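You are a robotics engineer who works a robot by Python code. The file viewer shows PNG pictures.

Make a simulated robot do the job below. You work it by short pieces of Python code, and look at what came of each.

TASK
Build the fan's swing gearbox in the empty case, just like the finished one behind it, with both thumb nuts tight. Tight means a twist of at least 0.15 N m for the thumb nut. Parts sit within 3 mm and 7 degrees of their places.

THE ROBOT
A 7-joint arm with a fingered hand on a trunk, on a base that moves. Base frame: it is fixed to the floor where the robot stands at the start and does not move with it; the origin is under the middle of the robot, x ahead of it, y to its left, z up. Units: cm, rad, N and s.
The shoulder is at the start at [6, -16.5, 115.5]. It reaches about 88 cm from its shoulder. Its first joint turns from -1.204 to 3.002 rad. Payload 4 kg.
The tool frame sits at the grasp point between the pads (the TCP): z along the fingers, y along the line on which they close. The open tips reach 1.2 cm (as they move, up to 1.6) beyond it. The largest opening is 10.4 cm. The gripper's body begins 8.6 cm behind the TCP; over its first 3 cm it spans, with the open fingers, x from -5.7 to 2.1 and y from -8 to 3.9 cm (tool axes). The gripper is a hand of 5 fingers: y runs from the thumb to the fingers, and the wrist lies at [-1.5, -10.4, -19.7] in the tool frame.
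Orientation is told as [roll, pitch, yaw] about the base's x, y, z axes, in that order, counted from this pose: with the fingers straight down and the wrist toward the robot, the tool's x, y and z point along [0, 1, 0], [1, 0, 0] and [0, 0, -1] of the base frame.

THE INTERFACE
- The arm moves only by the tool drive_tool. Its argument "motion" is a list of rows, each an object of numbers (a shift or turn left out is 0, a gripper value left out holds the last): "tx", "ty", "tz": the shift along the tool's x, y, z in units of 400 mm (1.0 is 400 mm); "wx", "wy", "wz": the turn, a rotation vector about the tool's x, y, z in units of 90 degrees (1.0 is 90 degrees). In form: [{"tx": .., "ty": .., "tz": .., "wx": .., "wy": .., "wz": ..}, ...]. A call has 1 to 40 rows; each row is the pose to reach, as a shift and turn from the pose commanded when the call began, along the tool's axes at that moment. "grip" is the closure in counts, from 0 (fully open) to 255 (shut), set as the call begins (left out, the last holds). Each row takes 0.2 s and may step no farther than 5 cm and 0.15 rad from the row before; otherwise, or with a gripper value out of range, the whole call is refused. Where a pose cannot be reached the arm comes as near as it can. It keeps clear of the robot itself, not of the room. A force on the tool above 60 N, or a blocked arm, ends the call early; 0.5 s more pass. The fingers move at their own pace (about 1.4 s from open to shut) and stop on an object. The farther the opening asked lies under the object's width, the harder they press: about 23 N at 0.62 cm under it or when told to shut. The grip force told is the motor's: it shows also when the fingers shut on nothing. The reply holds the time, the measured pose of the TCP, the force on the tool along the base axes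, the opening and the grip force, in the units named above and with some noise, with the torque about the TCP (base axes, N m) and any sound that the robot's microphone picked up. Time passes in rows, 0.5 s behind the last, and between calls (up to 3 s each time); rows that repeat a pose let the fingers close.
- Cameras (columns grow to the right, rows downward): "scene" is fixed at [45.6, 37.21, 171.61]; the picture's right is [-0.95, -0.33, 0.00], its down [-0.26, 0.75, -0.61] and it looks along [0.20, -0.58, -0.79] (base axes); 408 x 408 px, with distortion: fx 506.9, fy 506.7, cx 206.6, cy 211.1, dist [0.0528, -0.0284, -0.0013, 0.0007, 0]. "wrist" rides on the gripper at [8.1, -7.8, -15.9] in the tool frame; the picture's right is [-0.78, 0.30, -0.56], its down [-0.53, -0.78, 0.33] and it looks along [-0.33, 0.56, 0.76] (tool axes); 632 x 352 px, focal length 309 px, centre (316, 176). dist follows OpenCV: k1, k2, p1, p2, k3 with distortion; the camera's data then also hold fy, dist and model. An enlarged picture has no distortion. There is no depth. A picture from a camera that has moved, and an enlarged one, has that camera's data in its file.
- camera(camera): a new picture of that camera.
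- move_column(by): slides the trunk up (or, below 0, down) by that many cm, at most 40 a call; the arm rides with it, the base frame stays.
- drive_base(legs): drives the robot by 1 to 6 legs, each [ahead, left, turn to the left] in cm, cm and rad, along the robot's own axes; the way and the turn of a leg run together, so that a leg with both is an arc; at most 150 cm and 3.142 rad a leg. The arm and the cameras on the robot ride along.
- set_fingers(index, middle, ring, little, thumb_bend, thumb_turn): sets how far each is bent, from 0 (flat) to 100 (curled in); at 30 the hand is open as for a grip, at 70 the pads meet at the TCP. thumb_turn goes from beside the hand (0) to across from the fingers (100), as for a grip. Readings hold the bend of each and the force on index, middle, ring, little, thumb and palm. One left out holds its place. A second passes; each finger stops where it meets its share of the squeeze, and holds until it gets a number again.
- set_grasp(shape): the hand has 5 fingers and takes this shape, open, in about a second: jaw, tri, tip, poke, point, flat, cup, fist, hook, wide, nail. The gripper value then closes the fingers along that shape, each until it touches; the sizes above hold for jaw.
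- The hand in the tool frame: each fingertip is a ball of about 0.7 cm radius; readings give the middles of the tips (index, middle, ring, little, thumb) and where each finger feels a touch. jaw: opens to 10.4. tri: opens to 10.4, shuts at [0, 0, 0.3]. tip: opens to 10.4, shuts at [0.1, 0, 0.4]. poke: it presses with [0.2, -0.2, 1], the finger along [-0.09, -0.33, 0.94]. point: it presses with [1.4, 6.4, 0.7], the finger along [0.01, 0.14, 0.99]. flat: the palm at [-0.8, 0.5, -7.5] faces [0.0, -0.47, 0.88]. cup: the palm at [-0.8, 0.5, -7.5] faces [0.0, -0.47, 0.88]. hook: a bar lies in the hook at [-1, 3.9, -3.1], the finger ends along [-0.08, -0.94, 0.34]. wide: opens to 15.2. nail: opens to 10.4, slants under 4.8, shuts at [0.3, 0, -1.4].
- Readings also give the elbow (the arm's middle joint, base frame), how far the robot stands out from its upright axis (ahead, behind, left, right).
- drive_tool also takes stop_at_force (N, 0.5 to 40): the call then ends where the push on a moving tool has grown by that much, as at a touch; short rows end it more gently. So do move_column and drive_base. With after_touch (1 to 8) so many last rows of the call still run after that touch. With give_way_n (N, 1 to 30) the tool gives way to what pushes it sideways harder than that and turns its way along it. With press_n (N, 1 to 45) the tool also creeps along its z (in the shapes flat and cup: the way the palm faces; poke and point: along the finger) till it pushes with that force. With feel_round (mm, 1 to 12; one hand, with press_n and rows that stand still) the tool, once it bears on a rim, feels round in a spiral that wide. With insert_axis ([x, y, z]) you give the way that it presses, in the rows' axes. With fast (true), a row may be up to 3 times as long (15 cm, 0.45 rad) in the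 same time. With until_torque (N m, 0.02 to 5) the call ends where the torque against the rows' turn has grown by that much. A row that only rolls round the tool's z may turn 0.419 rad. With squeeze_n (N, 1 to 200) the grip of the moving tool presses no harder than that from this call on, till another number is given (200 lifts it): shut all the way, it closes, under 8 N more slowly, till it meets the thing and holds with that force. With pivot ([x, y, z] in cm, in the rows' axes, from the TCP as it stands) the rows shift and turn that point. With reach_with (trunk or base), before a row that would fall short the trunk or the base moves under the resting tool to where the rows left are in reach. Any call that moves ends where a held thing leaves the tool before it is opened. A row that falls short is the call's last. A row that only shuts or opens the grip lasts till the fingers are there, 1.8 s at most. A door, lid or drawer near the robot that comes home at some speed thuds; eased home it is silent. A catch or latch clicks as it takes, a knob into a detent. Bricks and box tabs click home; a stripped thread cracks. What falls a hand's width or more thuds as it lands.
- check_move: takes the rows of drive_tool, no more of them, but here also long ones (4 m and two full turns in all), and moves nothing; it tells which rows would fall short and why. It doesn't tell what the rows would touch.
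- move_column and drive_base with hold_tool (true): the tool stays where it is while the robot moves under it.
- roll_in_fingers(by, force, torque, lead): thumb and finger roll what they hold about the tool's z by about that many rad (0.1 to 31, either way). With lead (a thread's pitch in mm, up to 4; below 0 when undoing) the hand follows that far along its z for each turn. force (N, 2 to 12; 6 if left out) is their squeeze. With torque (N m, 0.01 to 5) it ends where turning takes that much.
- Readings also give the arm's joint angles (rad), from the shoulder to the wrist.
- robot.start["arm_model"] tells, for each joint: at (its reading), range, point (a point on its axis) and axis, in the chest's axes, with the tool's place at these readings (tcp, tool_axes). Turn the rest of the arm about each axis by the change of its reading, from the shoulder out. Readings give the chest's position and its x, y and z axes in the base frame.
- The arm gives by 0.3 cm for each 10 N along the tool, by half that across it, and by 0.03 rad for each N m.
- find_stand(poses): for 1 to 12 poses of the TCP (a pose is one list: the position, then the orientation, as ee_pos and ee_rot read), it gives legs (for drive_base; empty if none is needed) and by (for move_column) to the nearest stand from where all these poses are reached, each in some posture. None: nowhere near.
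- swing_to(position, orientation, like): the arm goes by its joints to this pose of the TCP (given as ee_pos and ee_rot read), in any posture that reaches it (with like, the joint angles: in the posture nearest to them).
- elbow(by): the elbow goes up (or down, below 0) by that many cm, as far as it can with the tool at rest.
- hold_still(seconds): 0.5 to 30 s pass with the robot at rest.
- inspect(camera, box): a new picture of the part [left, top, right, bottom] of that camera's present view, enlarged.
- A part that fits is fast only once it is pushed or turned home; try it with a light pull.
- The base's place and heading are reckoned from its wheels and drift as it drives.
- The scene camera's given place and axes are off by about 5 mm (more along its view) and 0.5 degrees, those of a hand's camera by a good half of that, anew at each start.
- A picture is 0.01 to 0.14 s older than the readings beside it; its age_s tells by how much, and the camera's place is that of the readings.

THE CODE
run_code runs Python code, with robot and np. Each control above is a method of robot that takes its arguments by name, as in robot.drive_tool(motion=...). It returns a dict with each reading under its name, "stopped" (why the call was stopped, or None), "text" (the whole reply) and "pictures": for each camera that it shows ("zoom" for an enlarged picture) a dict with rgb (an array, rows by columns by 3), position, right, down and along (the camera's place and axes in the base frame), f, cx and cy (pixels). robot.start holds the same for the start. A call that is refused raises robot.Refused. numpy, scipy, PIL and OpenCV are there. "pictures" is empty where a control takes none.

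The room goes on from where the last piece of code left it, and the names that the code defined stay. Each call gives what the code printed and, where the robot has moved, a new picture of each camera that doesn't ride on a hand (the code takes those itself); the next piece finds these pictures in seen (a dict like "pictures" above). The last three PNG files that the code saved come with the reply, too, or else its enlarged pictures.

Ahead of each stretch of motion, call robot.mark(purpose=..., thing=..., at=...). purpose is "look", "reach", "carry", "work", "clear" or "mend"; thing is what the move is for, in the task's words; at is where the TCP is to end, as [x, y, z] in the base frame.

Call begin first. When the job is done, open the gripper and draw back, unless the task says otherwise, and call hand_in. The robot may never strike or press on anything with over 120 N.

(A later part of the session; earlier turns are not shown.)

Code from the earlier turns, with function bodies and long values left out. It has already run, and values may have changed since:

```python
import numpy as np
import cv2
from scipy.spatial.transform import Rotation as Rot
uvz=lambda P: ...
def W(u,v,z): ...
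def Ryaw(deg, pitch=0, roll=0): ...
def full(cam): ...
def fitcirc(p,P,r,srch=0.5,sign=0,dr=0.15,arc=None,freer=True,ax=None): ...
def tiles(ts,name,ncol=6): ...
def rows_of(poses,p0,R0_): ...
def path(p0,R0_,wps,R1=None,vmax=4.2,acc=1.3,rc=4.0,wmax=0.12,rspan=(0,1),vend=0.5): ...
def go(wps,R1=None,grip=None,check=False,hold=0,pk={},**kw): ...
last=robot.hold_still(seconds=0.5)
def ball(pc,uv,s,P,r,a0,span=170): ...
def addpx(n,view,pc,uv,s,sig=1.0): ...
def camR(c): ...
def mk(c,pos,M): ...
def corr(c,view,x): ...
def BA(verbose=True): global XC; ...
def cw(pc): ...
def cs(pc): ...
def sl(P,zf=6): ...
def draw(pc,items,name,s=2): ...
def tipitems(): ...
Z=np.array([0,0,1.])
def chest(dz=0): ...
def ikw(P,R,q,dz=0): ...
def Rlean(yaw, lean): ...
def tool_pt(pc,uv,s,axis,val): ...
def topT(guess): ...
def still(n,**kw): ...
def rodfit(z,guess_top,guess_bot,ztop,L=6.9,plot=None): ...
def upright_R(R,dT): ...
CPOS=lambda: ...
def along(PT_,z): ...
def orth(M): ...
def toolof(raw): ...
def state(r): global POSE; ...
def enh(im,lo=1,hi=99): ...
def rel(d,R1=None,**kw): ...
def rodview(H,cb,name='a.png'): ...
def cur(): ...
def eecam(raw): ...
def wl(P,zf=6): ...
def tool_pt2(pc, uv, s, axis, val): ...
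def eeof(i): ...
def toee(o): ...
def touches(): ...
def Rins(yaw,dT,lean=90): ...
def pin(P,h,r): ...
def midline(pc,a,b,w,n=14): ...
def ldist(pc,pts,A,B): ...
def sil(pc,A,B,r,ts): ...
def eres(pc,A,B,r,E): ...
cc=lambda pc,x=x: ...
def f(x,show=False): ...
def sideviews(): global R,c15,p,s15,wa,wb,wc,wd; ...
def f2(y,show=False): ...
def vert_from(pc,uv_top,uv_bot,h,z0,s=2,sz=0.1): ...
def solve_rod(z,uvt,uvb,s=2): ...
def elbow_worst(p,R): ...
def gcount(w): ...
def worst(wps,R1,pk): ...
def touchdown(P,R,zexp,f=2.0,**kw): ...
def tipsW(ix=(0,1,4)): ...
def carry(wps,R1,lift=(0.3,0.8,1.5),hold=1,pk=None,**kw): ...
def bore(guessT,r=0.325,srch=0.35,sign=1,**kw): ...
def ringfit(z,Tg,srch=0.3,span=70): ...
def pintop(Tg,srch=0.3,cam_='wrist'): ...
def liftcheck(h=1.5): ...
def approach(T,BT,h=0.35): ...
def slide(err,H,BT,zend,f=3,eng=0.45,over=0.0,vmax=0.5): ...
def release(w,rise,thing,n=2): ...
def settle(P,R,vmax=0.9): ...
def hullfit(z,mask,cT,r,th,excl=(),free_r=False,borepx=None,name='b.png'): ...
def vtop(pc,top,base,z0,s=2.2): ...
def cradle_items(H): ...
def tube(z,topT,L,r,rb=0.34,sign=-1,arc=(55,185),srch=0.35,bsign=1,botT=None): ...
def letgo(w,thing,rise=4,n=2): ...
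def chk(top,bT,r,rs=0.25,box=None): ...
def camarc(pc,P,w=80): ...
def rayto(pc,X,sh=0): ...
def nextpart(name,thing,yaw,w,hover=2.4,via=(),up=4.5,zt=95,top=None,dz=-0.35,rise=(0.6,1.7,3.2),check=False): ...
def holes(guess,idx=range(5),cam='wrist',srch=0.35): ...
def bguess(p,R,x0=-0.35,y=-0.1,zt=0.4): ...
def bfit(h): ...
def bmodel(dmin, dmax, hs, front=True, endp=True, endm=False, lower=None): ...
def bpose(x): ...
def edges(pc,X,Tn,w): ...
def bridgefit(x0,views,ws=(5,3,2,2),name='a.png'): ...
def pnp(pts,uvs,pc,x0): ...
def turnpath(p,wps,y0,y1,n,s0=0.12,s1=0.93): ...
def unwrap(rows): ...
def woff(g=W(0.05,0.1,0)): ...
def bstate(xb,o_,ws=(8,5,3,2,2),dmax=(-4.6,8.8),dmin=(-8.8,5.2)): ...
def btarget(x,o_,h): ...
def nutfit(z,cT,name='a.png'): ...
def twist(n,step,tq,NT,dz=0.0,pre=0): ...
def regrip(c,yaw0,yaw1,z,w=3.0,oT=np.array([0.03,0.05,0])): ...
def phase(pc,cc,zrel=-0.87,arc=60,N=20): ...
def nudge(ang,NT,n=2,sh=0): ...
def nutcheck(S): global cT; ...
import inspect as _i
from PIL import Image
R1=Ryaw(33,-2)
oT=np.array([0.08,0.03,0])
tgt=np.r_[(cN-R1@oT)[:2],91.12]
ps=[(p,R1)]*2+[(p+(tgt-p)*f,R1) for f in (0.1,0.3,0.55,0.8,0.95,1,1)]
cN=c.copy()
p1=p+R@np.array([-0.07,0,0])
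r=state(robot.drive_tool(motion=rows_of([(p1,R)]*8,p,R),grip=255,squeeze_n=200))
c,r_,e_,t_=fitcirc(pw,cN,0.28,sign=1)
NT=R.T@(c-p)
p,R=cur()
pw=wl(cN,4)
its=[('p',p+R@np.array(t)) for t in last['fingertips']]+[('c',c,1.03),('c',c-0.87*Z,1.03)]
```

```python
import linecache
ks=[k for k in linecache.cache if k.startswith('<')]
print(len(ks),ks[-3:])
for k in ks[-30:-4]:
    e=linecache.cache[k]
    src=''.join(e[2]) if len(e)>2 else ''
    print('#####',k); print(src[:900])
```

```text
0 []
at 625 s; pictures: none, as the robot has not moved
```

```python
robot.mark(purpose='mend',thing='thumb nut',at=list(cN-0.1*Z))
r=still(4,grip=gcount(3.0)); print(r['text'])
pw=wl(cN,6); c,r_,e_,t_=fitcirc(pw,cN,0.28,sign=1); print(uvz(c),r_,e_)
p,R=cur(); NT=R.T@(c-p); print('tool',NT); print(phase(pw,c,arc=45,N=18))
its=[('p',p+R@np.array(t)) for t in last['fingertips']]+[('c',c,1.03),('c',c-0.87*Z,1.03)]
draw(wl(cN,4),its,'a.png')
Image.fromarray(sl(cN,6)['rgb']).resize((816,816),Image.LANCZOS).save('b.png')
```

```text
uvz [57.355 34.286 91.38 ] rpy [-0.5 -2.6 33.1] F [0.5, -1.0, 0.9] T [0.0, 0.02, 0.0] w 3.09 ff 0.0 [0.1, 0.0, 0.1, 0.1, 0.0, 0.0] tips [0.95, 2.27, 0.42] [0.02, -2.28, 0.3] elbow [ 55.  -3. 120.] q [ 1.71  0.6  -1.93  2.11 -2.34  1.18 -1.59] stop None
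   >> mean force: [0.85, 0.14, 0.42]
   >> joints allow a turn about the tool's z of: [5.236, -0.873]
t: 628.5
ee_pos: [65.93, 10.88, 91.38]
ee_rot: [-0.008, -0.046, 0.203]
force: [0.5, -1.0, 0.9]
mean force: [0.85, 0.14, 0.42]
torque: [0.0, 0.02, 0.0]
gripper_width: 3.09
finger_force: 0.0
shape: tri
bend: [58.0, 59.0, 95.0, 96.0, 58.0, 100.0]
finger forces: [0.1, 0.0, 0.1, 0.1, 0.0, 0.0]
fingertips: [[0.95, 2.27, 0.42], [-0.95, 2.3, 0.39], [-2.55, -0.68, -5.55], [-3.58, -0.77, -6.23], [0.02, -2.28, 0.3]]
joint angles: [1.709, 0.604, -1.927, 2.107, -2.344, 1.176, -1.592]
elbow: [50.42, -23.07, 120.0]
joints allow a turn about the tool's z of: [5.236, -0.873]
trunk travel left (down, up): [-66.3, 24.7]
robot x, y, heading: [15.39, 11.59, 0.006]
stands out: [56.5, 24.0, 24.0, 41.7]
chest position: [15.75, 11.05, 116.79]
chest axes: [[1.0, 0.0059, -0.0025], [-0.0059, 1.0, 0.0022], [0.0025, -0.0021, 1.0]]
[55.874 34.777 91.2  ] 0.2803786532193617 0.003902092815093766
tool [ 1.221 -0.98   0.125]
(1.8, 18, np.float64(0.017))
at 629 s; pictures: scene, a.png, b.png
```

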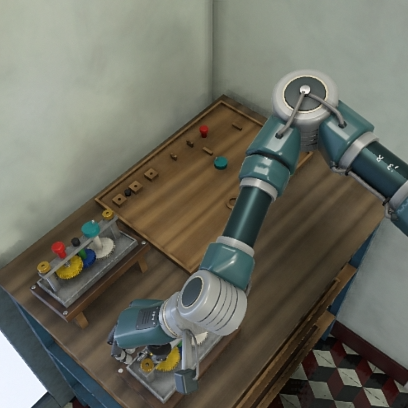

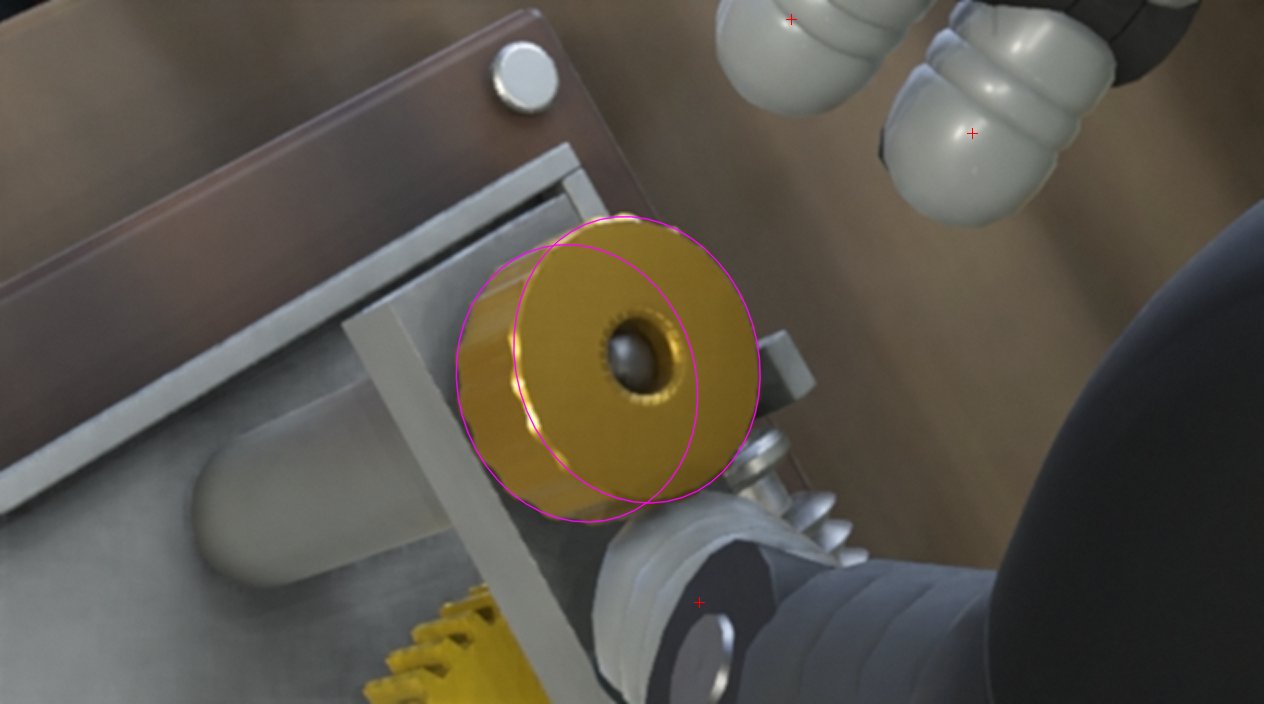

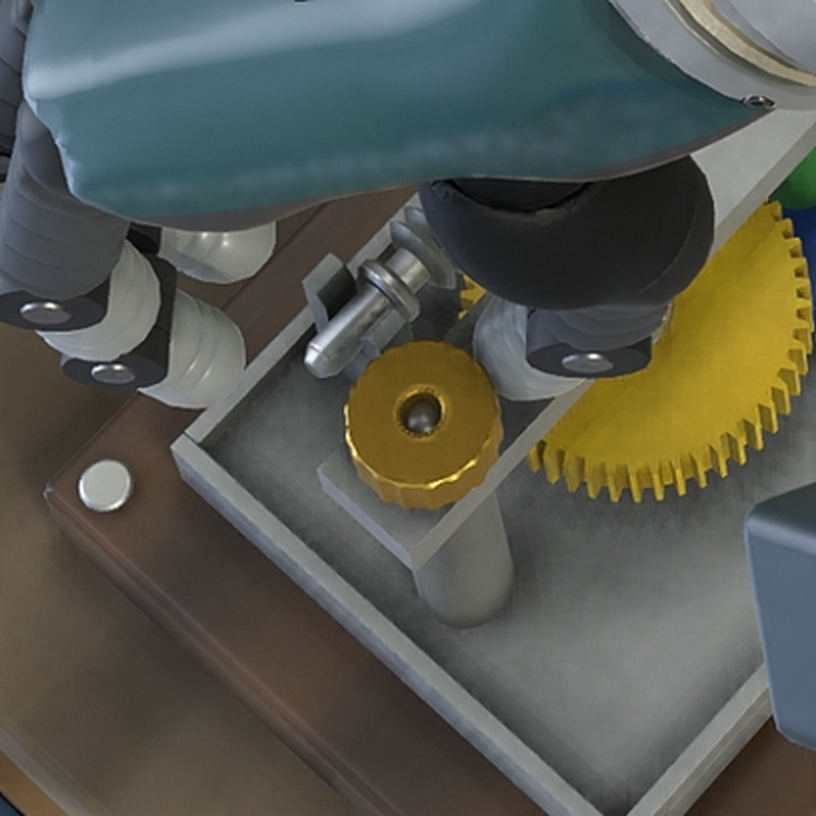

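```python
cN=W(55.85,34.81,91.2)
p,R=cur(); R1=Ryaw(20,-2); oT=np.array([0.0,0.03,0])
tgt=np.r_[(cN-R1@oT)[:2],91.10]
robot.mark(purpose='mend',thing='thumb nut',at=list(tgt))
mid=p+R@np.array([0.35,-0.6,0]); mid[2]=p[2]
go([mid,np.r_[tgt[:2],91.25],tgt],R1,pk=dict(vmax=0.6,acc=0.3,vend=0.2,rc=0.4),hold=1)
pw=wl(cN,6); c,r_,e_,t_=fitcirc(pw,cN,0.28,sign=1); print(uvz(c),r_,e_)
p,R=cur(); NT=R.T@(c-p); print('tool',NT); print(phase(pw,c,arc=45,N=18)); print(last['fingertips'])
its=[('p',p+R@np.array(t)) for t in last['fingertips']]+[('c',c,1.03),('c',c-0.87*Z,1.03)]
draw(wl(cN,4),its,'a.png');
```

```text
uvz [54.42  35.269 90.8  ] rpy [ 0.3 -2.1 19.7] F [3.2, -1.5, 3.2] T [-0.05, -0.15, -0.06] w 3.26 ff 0.1 [0.0, 0.2, 0.0, 0.1, 0.1, 0.0] tips [0.95, 2.27, 0.42] [0.02, -2.28, 0.3] elbow [ 56.   1. 119.] q [ 1.66  0.48 -1.88  2.13 -2.33  1.43 -1.31] stop None
   >> joints allow a turn about the tool's z of: [4.887, -1.047]
[55.766 34.851 91.2  ] 0.2800664657133282 0.0025104269174560934
tool [-0.845  1.14  -0.363]
(2.7, 18, np.float64(0.015))
[[0.95, 2.27, 0.42], [-0.81, 2.5, 0.43], [-2.55, -0.68, -5.55], [-3.58, -0.77, -6.23], [0.02, -2.28, 0.3]]
at 630 s; pictures: scene, a.png
```

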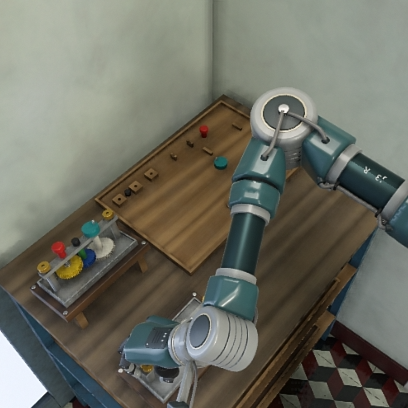

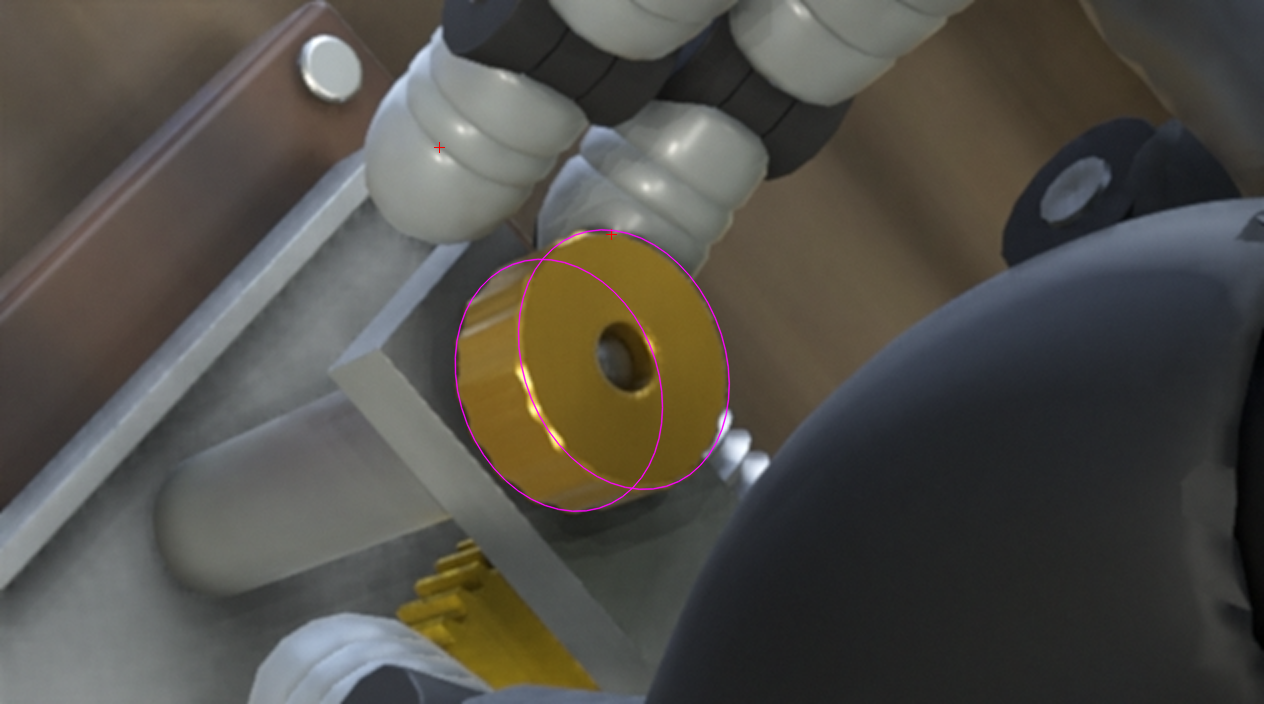

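```python
cN=W(55.82,34.83,91.2)
p,R=cur(); R1=Ryaw(20,-2); oT=np.array([0.0,0.03,0])
tgt=np.r_[(cN-R1@oT)[:2],91.12]
mid=p+R@np.array([-0.2,0.55,0]); mid[2]=91.0
go([mid,tgt],R1,pk=dict(vmax=0.6,acc=0.3,vend=0.2,rc=0.4),hold=1)
pw=wl(cN,6); c,r_,e_,t_=fitcirc(pw,cN,0.28,sign=1); print(uvz(c),r_,e_)
p,R=cur(); NT=R.T@(c-p); print('tool',NT); print(phase(pw,c,arc=45,N=18)); print(last['fingertips'])
its=[('p',p+R@np.array(t)) for t in last['fingertips']]+[('c',c,1.03),('c',c-0.87*Z,1.03)]
draw(wl(cN,4),its,'a.png');
```

```text
uvz [55.647 34.828 91.05 ] rpy [-0.3 -1.5 20.2] F [-1.6, -0.4, -0.2] T [0.0, 0.02, -0.02] w 3.09 ff 0.1 [0.1, 0.0, 0.0, 0.0, 0.0, 0.1] tips [0.95, 2.27, 0.42] [0.02, -2.28, 0.3] elbow [ 56.   1. 119.] q [ 1.68  0.5  -1.89  2.11 -2.31  1.4  -1.36] stop None
   >> joints allow a turn about the tool's z of: [4.887, -1.047]
[55.82  34.833 91.2  ] 0.27493633208119195 0.004924285848468241
tool [-0.056  0.167 -0.145]
(2.7, 18, np.float64(0.016))
[[0.95, 2.27, 0.42], [-0.89, 2.22, 0.49], [-2.55, -0.68, -5.55], [-3.58, -0.77, -6.23], [0.02, -2.28, 0.3]]
at 631 s; pictures: scene, a.png
```

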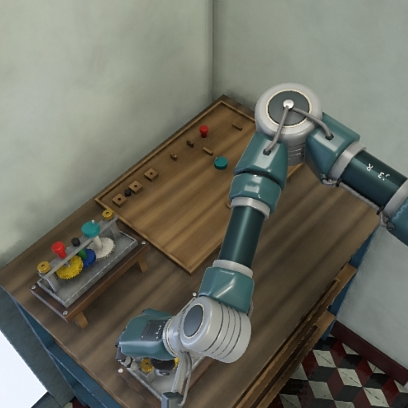

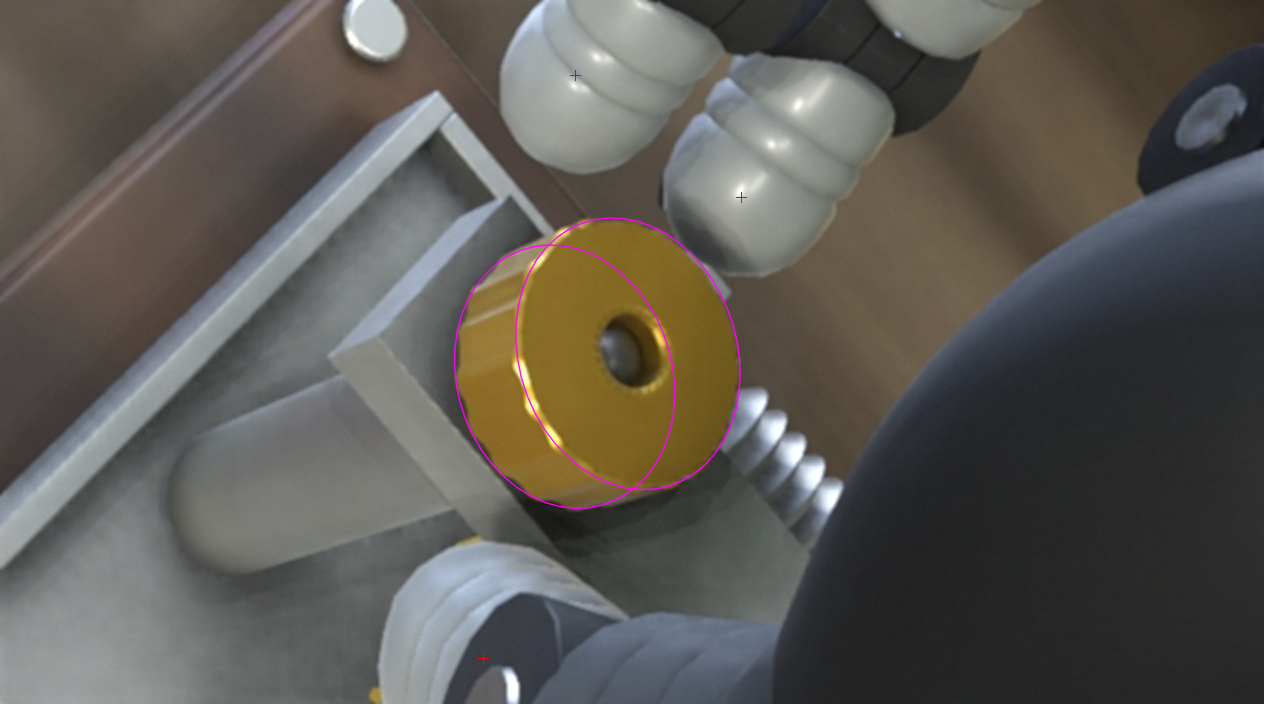

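```python
p,R=cur(); robot.mark(purpose='work',thing='thumb nut',at=list(p))
p1=p+R@np.array([-0.02,0.12,-0.04])
r=state(robot.drive_tool(motion=rows_of([(p1,R)]*4,p,R),grip=255,squeeze_n=7)); print(r['text'])
pw=wl(cN,6); c,r_,e_,t_=fitcirc(pw,cN,0.28,sign=1); print(uvz(c),r_,e_)
p,R=cur(); NT=R.T@(c-p); print('tool',NT); print(phase(pw,c,arc=45,N=18))
its=[('p',p+R@np.array(t)) for t in last['fingertips']]+[('c',c,1.03),('c',c-0.87*Z,1.03)]
draw(wl(cN,4),its,'a.png');
```

```text
uvz [55.739 34.897 91.13 ] rpy [-0.2 -1.7 20.2] F [2.5, 1.2, 1.7] T [0.04, 0.08, 0.0] w 1.09 ff 6.7 [0.2, 0.1, 0.0, 0.0, 0.0, 0.0] tips [0.95, 0.99, 0.55] [0.0, -1.91, 0.23] elbow [ 56.   1. 120.] q [ 1.68  0.5  -1.89  2.1  -2.31  1.39 -1.36] stop None
   >> mean force: [0.69, -0.44, 1.3]
   >> joints allow a turn about the tool's z of: [4.887, -1.047]
t: 632.5
ee_pos: [64.65, 12.04, 91.13]
ee_rot: [-0.004, -0.03, -0.023]
force: [2.5, 1.2, 1.7]
mean force: [0.69, -0.44, 1.3]
torque: [0.04, 0.08, 0.0]
gripper_width: 1.09
finger_force: 6.7
shape: tri
bend: [66.0, 68.0, 95.0, 96.0, 62.0, 100.0]
finger forces: [0.2, 0.1, 0.0, 0.0, 0.0, 0.0]
fingertips: [[0.95, 0.99, 0.55], [-0.91, 1.0, 0.44], [-2.55, -0.68, -5.55], [-3.58, -0.77, -6.23], [0.0, -1.91, 0.23]]
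joint angles: [1.679, 0.504, -1.887, 2.103, -2.313, 1.393, -1.363]
elbow: [52.15, -19.45, 119.54]
joints allow a turn about the tool's z of: [4.887, -1.047]
trunk travel left (down, up): [-66.3, 24.7]
robot x, y, heading: [15.39, 11.58, 0.006]
stands out: [54.2, 24.0, 24.0, 38.5]
chest position: [15.77, 11.01, 116.88]
chest axes: [[1.0, 0.0057, -0.0028], [-0.0057, 1.0, 0.0022], [0.0028, -0.0022, 1.0]]
[55.617 34.928 91.2  ] 0.27371177359720256 0.004614543582364877
tool [ 0.071 -0.102 -0.073]
(2.7, 19, np.float64(0.017))
at 632 s; pictures: scene, a.png
```

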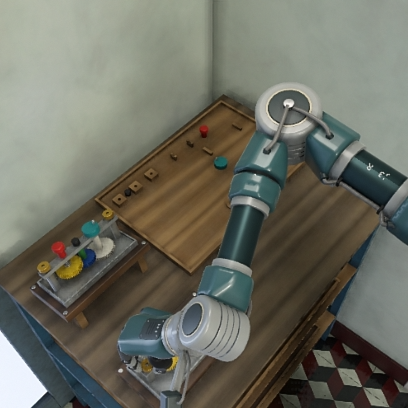

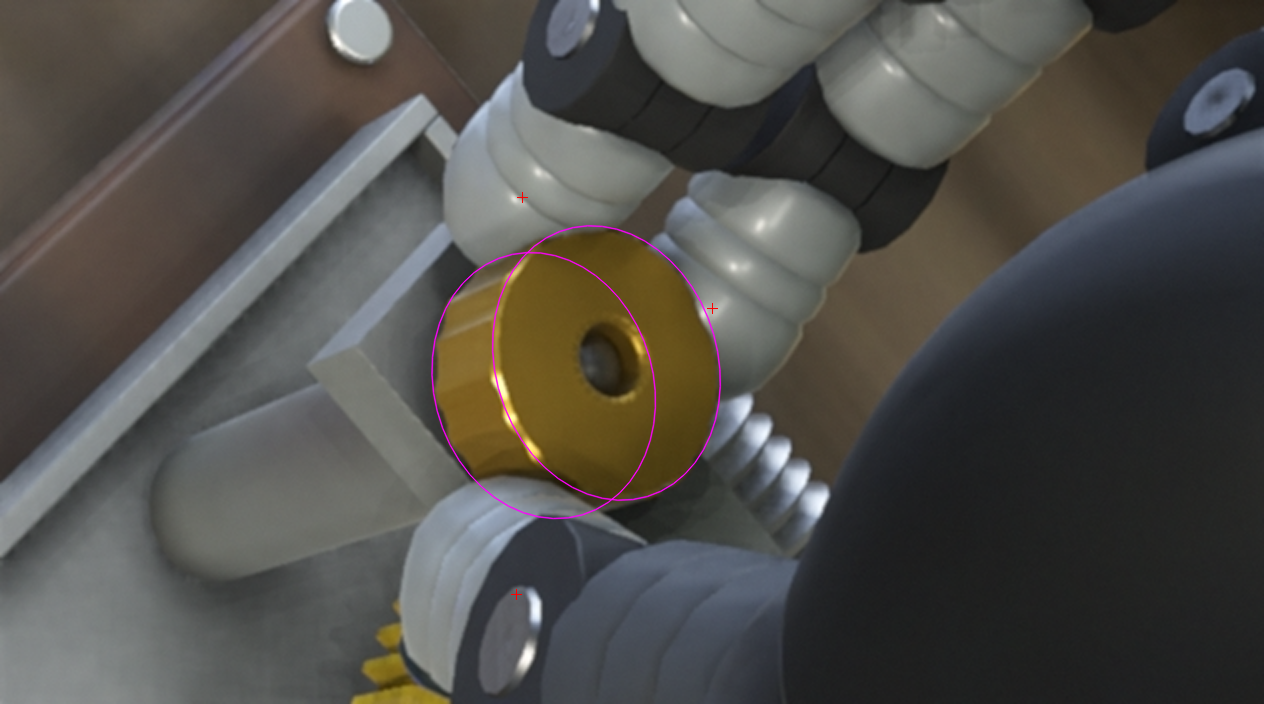

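```python
r=still(2,grip=255,squeeze_n=12); print(last['fingertips'])
pw=wl(cN,6); c,r_,e_,t_=fitcirc(pw,cN,0.28,sign=1); print(uvz(c),r_,e_)
p,R=cur(); NT=R.T@(c-p); print('tool',NT); print(phase(pw,c,arc=45,N=18))
its=[('p',p+R@np.array(t)) for t in last['fingertips']]+[('c',c,1.03),('c',c-0.87*Z,1.03)]
draw(wl(cN,4),its,'a.png');Image.fromarray(sl(cN,6)['rgb']).resize((816,816),Image.LANCZOS).save('b.png')
```

```text
uvz [55.7   34.967 91.14 ] rpy [-0.3 -1.5 20.4] F [0.5, 2.1, 1.1] T [-0.01, 0.05, 0.02] w 0.81 ff 12.2 [5.9, 7.2, 0.1, 0.0, 9.0, 0.0] tips [0.83, 0.66, 0.25] [0.14, -1.23, 0.25] elbow [ 56.   1. 119.] q [ 1.68  0.5  -1.89  2.1  -2.31  1.39 -1.36] stop None
   >> mean force: [0.7, -0.19, 3.05]
   >> touch: [[0.75, 0.75, 0.31], [-0.91, 0.61, 0.34], -, -, [0.21, -1.01, 0.28]]
   >> joints allow a turn about the tool's z of: [4.887, -1.047]
[[0.83, 0.66, 0.25], [-1.02, 0.76, 0.27], [-2.58, -0.66, -6.13], [-3.57, -0.66, -6.85], [0.14, -1.23, 0.25]]
[55.833 34.857 91.2  ] 0.28019354369056154 0.0040360735467912245
tool [-0.15   0.088 -0.057]
(19.6, 12, np.float64(0.021))
at 633 s; pictures: scene, a.png, b.png
```

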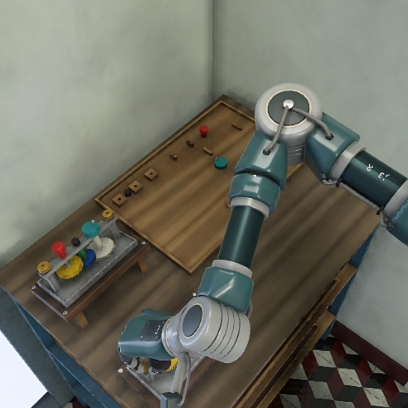

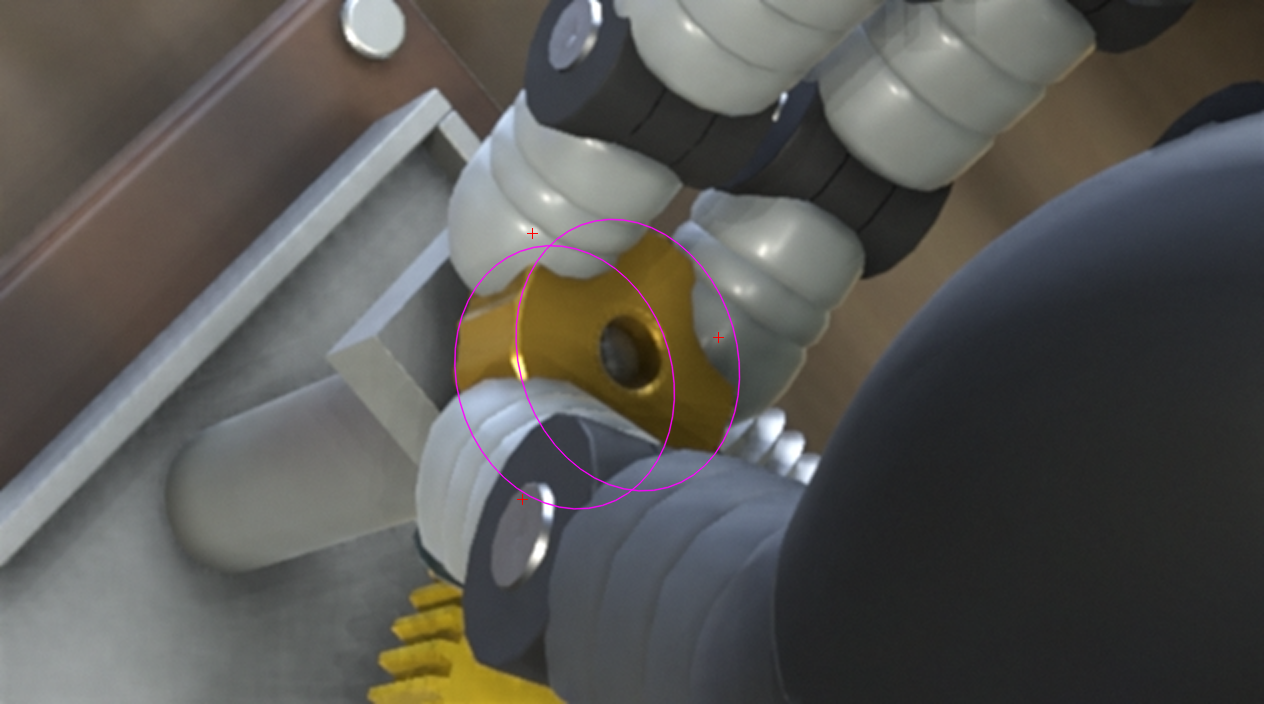

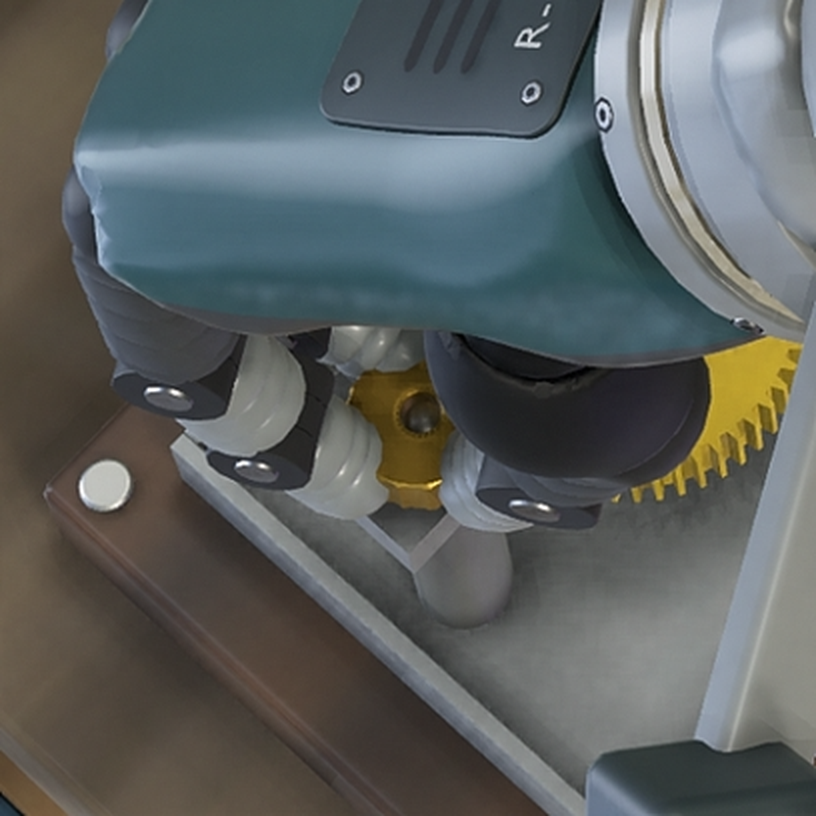

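```python
p,R=cur(); cc=p+R@np.array([-0.13,0.08,0]); sh=R@np.array([-0.09,0.0,0]); ps=[]
for k in (0.3,1,2,3,4,5,6):
    Q=Rot.from_rotvec(-0.075*k*Z).as_matrix(); ps.append((cc+Q@(p+sh-cc)-0.07*min(1,k)*Z,Q@R))
r=state(robot.drive_tool(motion=rows_of(ps,p,R),until_torque=0.19,grip=255,squeeze_n=200)); print(r['text'])
pw=wl(cN,6); c,r_,e_,t_=fitcirc(pw,cN,0.28,sign=1); print(uvz(c),r_,e_)
p,R=cur(); NT=R.T@(c-p); print('tool',NT); print(phase(pw,c,arc=30,N=18))
its=[('p',p+R@np.array(t)) for t in last['fingertips']]+[('c',c,1.03),('c',c-0.87*Z,1.03)]
draw(wl(cN,4),its,'a.png');Image.fromarray(sl(cN,6)['rgb']).resize((816,816),Image.LANCZOS).save('b.png')
```

```text
uvz [55.04  35.416 91.09 ] rpy [ 0.1 -1.1 -4.9] F [-9.0, 14.7, 3.3] T [-0.03, 0.0, 0.05] w 0.01 ff 23.3 [0.0, 3.8, 0.1, 0.0, 25.2, 0.0] tips [0.99, -0.12, 0.19] [0.44, -0.21, -0.06] elbow [ 56.   6. 118.] q [ 1.63  0.36 -1.82  2.   -2.18  1.69 -1.  ] stop None
   >> touch: [-, [-0.89, -0.28, -0.24], -, -, [0.39, -0.07, 0.02]]
   >> joints allow a turn about the tool's z of: [4.538, -1.571]
t: 635.6
ee_pos: [64.19, 12.78, 91.09]
ee_rot: [0.001, -0.02, -0.46]
force: [-9.0, 14.7, 3.3]
torque: [-0.03, 0.0, 0.05]
gripper_width: 0.01
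finger_force: 23.3
shape: tri
bend: [72.0, 77.0, 100.0, 100.0, 70.0, 100.0]
finger forces: [0.0, 3.8, 0.1, 0.0, 25.2, 0.0]
fingertips: [[0.99, -0.12, 0.19], [-1.03, -1.25, -0.53], [-2.51, -0.36, -6.58], [-3.69, -0.57, -6.97], [0.44, -0.21, -0.06]]
touch: [-, [-0.89, -0.28, -0.24], -, -, [0.39, -0.07, 0.02]]
joint angles: [1.632, 0.356, -1.824, 1.997, -2.18, 1.693, -1.002]
elbow: [53.89, -14.89, 118.0]
joints allow a turn about the tool's z of: [4.538, -1.571]
trunk travel left (down, up): [-66.3, 24.7]
robot x, y, heading: [15.38, 11.58, 0.006]
stands out: [52.9, 24.0, 24.0, 32.9]
chest position: [15.66, 11.37, 116.78]
chest axes: [[1.0, 0.0058, -0.0008], [-0.0058, 1.0, -0.0014], [0.0008, 0.0014, 1.0]]
[56.144 34.878 91.2  ] 0.31250506895310465 0.011265469772497205
tool [-0.443  1.148 -0.088]
(0.0, 29, np.float64(0.0))
at 636 s; pictures: scene, a.png, b.png
```

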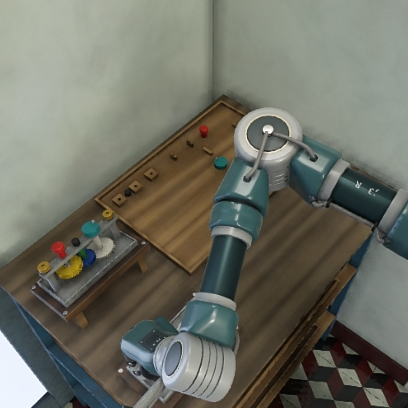

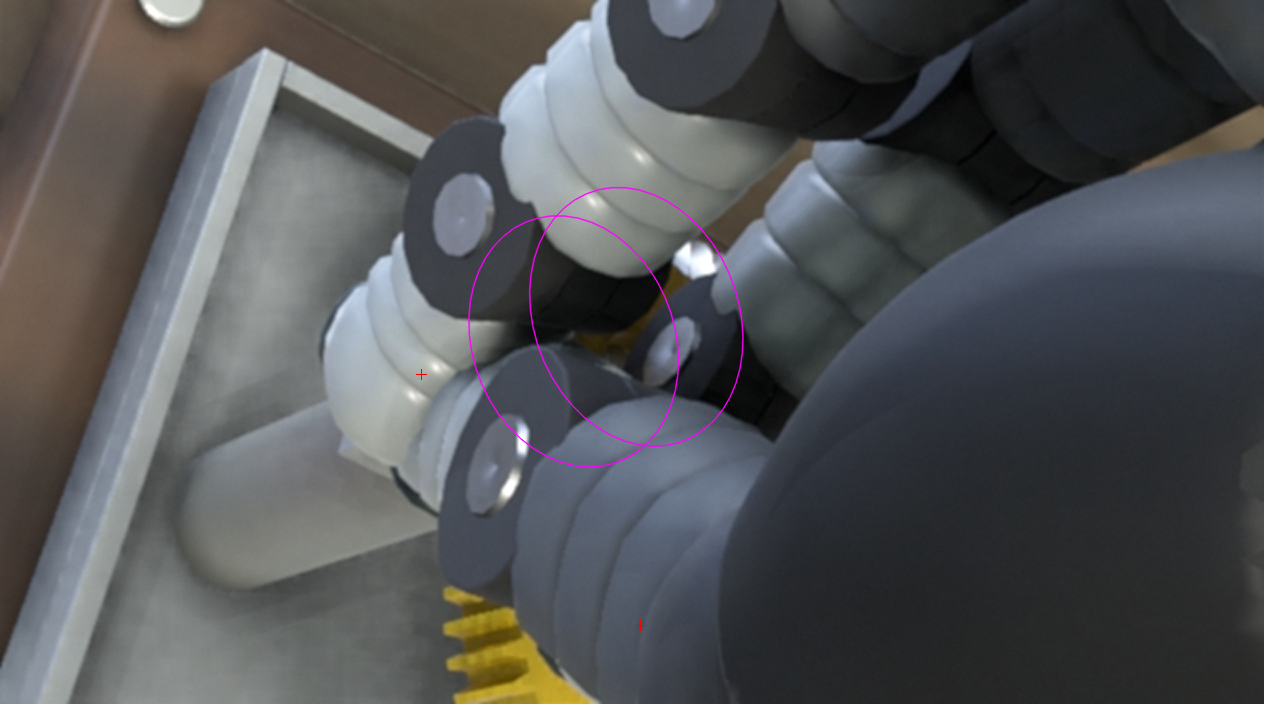

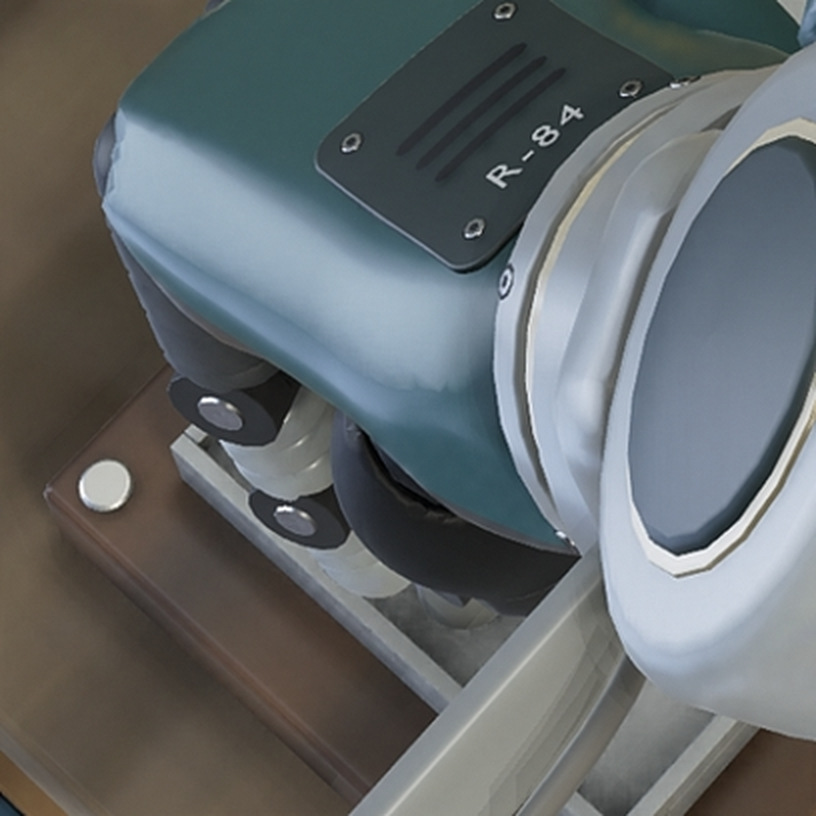

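```python
for f in (twist,regrip,nudge,phase):
    L=_i.findsource(f)[0]; print('#####',f.__name__,f.__code__.co_filename,len(L)); print(''.join(L)[:2600])
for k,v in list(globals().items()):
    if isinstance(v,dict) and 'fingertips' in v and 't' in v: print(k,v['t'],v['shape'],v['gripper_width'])
```

```text
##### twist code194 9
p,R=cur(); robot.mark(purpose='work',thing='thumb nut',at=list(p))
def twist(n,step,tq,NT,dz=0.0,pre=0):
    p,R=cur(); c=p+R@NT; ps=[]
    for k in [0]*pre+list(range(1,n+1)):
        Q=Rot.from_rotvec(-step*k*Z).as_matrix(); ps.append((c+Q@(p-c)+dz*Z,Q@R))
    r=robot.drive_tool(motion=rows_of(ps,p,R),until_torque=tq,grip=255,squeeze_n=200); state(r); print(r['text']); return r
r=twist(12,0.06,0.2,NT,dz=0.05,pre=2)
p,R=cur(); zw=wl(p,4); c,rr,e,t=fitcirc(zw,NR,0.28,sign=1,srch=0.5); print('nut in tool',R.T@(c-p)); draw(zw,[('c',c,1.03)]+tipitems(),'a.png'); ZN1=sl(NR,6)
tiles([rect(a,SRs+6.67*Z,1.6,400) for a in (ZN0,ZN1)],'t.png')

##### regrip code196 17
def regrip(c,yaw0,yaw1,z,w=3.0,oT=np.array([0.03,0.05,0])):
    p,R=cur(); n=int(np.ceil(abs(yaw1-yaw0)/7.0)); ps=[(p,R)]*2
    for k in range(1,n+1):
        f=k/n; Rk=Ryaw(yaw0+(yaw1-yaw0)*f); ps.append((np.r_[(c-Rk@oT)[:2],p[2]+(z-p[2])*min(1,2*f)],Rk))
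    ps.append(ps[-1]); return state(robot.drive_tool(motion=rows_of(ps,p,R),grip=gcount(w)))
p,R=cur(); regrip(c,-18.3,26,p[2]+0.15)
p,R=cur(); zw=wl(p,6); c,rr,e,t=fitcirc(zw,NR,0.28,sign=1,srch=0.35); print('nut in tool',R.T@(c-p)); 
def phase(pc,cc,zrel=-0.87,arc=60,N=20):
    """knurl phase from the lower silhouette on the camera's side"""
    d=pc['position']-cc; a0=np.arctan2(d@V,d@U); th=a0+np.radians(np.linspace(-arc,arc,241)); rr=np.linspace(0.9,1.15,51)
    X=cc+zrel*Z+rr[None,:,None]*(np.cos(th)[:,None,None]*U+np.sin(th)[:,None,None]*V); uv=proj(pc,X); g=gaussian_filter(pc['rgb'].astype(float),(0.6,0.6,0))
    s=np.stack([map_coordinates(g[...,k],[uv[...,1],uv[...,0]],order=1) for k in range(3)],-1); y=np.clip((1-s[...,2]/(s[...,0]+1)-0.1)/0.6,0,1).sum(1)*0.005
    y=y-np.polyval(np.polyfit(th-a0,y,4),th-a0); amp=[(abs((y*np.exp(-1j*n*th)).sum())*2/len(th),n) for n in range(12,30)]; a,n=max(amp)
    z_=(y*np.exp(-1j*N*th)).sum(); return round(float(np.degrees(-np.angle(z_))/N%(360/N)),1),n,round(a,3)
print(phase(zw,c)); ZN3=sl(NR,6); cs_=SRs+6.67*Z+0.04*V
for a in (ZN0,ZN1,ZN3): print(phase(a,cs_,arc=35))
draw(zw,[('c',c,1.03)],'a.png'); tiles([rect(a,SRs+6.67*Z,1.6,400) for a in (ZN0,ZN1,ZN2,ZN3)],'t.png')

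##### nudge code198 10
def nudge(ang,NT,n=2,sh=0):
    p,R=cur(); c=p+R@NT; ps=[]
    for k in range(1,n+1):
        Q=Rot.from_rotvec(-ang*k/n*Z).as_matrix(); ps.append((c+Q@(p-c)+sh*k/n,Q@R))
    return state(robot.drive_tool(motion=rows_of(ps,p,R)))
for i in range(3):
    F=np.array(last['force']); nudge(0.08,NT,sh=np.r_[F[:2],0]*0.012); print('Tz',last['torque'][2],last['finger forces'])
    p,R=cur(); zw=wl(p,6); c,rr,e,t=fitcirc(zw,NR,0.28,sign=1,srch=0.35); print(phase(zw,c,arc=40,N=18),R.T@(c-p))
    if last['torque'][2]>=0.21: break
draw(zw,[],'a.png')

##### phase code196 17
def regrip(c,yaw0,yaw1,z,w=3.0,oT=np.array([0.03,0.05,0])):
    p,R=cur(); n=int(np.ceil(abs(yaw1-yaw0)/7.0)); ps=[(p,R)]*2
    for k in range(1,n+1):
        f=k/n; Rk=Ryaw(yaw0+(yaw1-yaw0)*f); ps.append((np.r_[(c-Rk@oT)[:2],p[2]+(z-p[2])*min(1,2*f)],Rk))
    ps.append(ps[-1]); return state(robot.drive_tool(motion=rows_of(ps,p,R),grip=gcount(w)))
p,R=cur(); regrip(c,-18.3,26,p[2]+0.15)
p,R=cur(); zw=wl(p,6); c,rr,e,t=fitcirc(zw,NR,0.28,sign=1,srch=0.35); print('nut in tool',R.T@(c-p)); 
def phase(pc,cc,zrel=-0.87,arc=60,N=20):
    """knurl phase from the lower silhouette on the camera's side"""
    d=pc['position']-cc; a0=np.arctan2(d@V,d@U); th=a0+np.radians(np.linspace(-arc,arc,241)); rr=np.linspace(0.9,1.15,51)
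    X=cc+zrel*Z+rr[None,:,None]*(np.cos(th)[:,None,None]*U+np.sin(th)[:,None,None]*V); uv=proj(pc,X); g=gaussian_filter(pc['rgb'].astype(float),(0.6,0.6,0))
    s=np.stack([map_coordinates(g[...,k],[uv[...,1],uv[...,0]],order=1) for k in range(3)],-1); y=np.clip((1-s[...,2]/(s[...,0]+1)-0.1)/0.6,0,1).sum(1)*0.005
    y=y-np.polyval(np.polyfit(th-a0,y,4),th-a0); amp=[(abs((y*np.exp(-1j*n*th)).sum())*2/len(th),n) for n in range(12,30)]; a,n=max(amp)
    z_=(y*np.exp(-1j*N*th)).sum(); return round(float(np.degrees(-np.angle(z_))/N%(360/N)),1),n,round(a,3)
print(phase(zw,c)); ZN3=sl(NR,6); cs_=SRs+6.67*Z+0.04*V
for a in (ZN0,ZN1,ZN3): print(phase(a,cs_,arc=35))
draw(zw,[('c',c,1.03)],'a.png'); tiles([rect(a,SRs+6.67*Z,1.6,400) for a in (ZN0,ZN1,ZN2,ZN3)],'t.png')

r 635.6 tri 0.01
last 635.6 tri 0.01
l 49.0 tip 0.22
at 636 s; pictures: none, as the robot has not moved
```

```python
names=[k for k,v in globals().items() if isinstance(v,dict) and 'rgb' in v]
print(names[-25:])
for k in names:
    v=globals()[k]
    if 'tool' in v: print(k,np.round(uvz(v['tool'][0]),2))
ims=[cv2.resize(globals()[k]['rgb'],(500,500),interpolation=cv2.INTER_CUBIC) for k in names if k.startswith('ZN')]
print([k for k in names if k.startswith('ZN')]); tiles(ims,'t.png',ncol=3)
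fs=[(v.__code__.co_filename,k) for k,v in globals().items() if callable(v) and hasattr(v,'__code__') and v.__code__.co_filename.startswith('code')]
print(sorted(fs,key=lambda a:int(a[0][4:]))[-12:])
```

```text
['we', 'wf', 'pc', 'z0', 's16', 'w14', 'w15', 'z5c', 'z6c', 'z7c', 'zz3', 'zz2', 'z8c', 'wz_', 'zz', 'zw', 'zt_', 'STH', 'zg', 'ZN0', 'ZN1', 'ZN2', 'ZN3', 'ZN4', 'ps_']
z [71.48 -9.74 85.61]
pw [55.04 35.42 91.09]
zn [82.11  5.98 86.52]
w9 [81.17  8.26 84.07]
w10 [81.27  7.16 86.3 ]
w11 [81.05  6.91 82.  ]
w12 [80.95  6.93 84.57]
w13 [ 56.77  27.09 108.34]
mz [ 56.77  27.09 108.34]
mz2 [ 56.77  27.09 108.34]
wa [56.78 27.17 91.91]
wb [56.78 27.17 91.91]
wc [56.78 27.17 91.91]
wd [56.68 27.08 94.41]
we [56.68 27.08 94.41]
wf [56.68 27.08 94.41]
pc [56.68 27.08 94.41]
z0 [66.44 -6.02 85.3 ]
w14 [89.14  0.63 92.13]
w15 [55.9  30.61 91.74]
zz3 [58.71 24.1  93.51]
zz2 [58.71 24.1  93.51]
wz_ [89.05 -9.83 86.94]
zw [55.86 34.91 91.21]
zt_ [55.69 19.33 88.58]
STH [55.69 19.33 88.58]
['ZN0', 'ZN1', 'ZN2', 'ZN3', 'ZN4']
[('code174', 'turnpath'), ('code175', 'unwrap'), ('code177', 'woff'), ('code178', 'bstate'), ('code179', 'btarget'), ('code186', 'nutfit'), ('code194', 'twist'), ('code196', 'f'), ('code196', 'regrip'), ('code196', 'phase'), ('code198', 'nudge'), ('code208', 'nutcheck')]
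at 636 s; pictures: t.png
```

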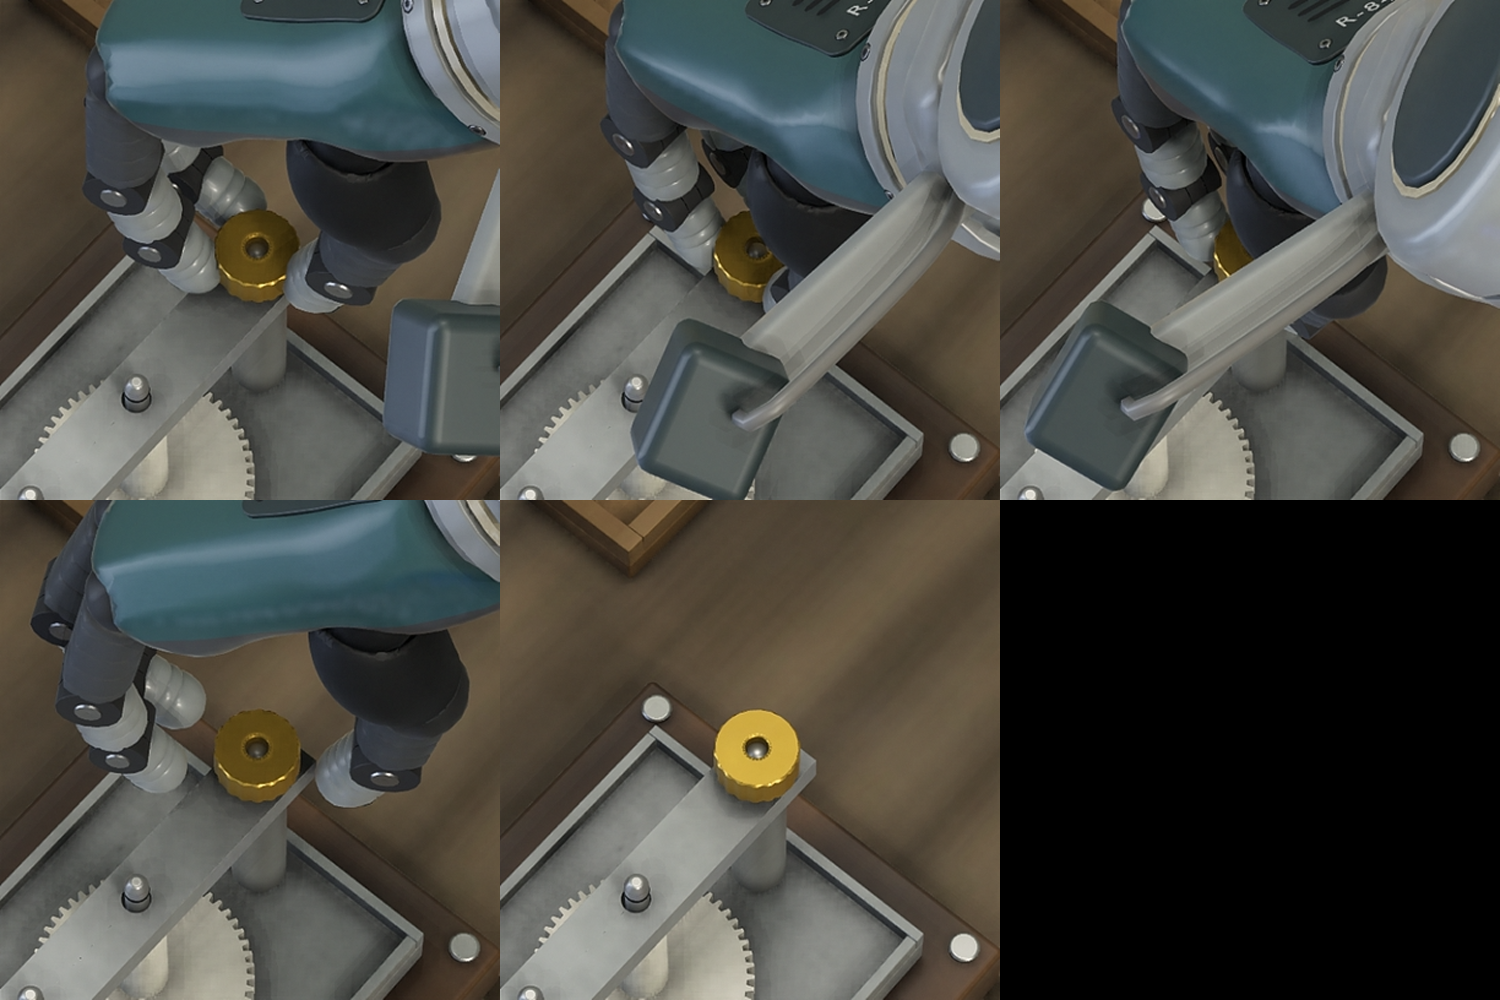

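```python
p,R=cur(); F=np.array(last['force']); d=np.r_[F[:2],0]; d/=np.linalg.norm(d)
robot.mark(purpose='mend',thing='thumb nut',at=list(cN+2.1*Z))
y0=-4.9
ps=[(p+0.6*d+0.25*Z,R),(p+0.7*d+0.9*Z,R),(p+0.5*d+1.7*Z,Ryaw(y0+3,-1)),(p+0.2*d+2.2*Z,Ryaw(y0+10,-0.5)),(p+2.3*Z,Ryaw(y0+17,0)),(p+2.3*Z,Ryaw(18,0))]
r=state(robot.drive_tool(motion=rows_of(ps,p,R)))
r=state(robot.set_grasp(shape='tip'))
pw=wl(cN,6); c,r_,e_,t_=fitcirc(pw,cN,0.28,sign=1); print(uvz(c),r_,e_)
p,R=cur(); NT=R.T@(c-p); print('tool',NT); print(phase(pw,c,arc=45,N=18))
its=[('c',c,1.03),('c',c-0.87*Z,1.03)]
draw(wl(cN,4),its,'a.png');Image.fromarray(sl(cN,6)['rgb']).resize((816,816),Image.LANCZOS).save('b.png')
```

```text
uvz [55.249 34.994 92.32 ] rpy [-0.  -1.7 -4.7] F [3.0, -4.2, 9.4] T [0.0, -0.07, -0.01] w 0.01 ff 22.8 [15.8, 0.0, 0.1, 0.0, 0.0, 0.0] tips [0.92, -0.27, 0.24] [0.06, 0.56, -0.37] elbow [ 56.   6. 119.] q [ 1.65  0.35 -1.81  2.01 -2.17  1.71 -1.01] stop stopped in row 4: the held thing left the tool; the commanded pose is now the measured one
   >> touch: [[0.65, 0.05, 0.51], -, -, -, -]
   >> joints allow a turn about the tool's z of: [4.538, -1.571]
   >> stopped in row 4: the held thing left the tool; the commanded pose is now the measured one
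uvz [54.912 35.14  91.7  ] rpy [-0.3 -1.2 -4.3] F [-0.3, 0.0, 0.4] T [0.01, 0.02, 0.0] w 9.61 ff 0.0 [0.0, 0.0, 0.1, 0.0, 0.1, 0.1] tips [0.36, 4.9, 0.46] [-0.1, -5.32, 0.29] elbow [ 56.   6. 119.] q [ 1.64  0.35 -1.82  2.01 -2.17  1.71 -1.  ] stop None
[55.717 34.766 91.2  ] 0.2784190207752141 0.0020416434530659833
tool [-0.31   0.821  0.519]
(3.7, 18, np.float64(0.015))
at 638 s; pictures: scene, a.png, b.png
```

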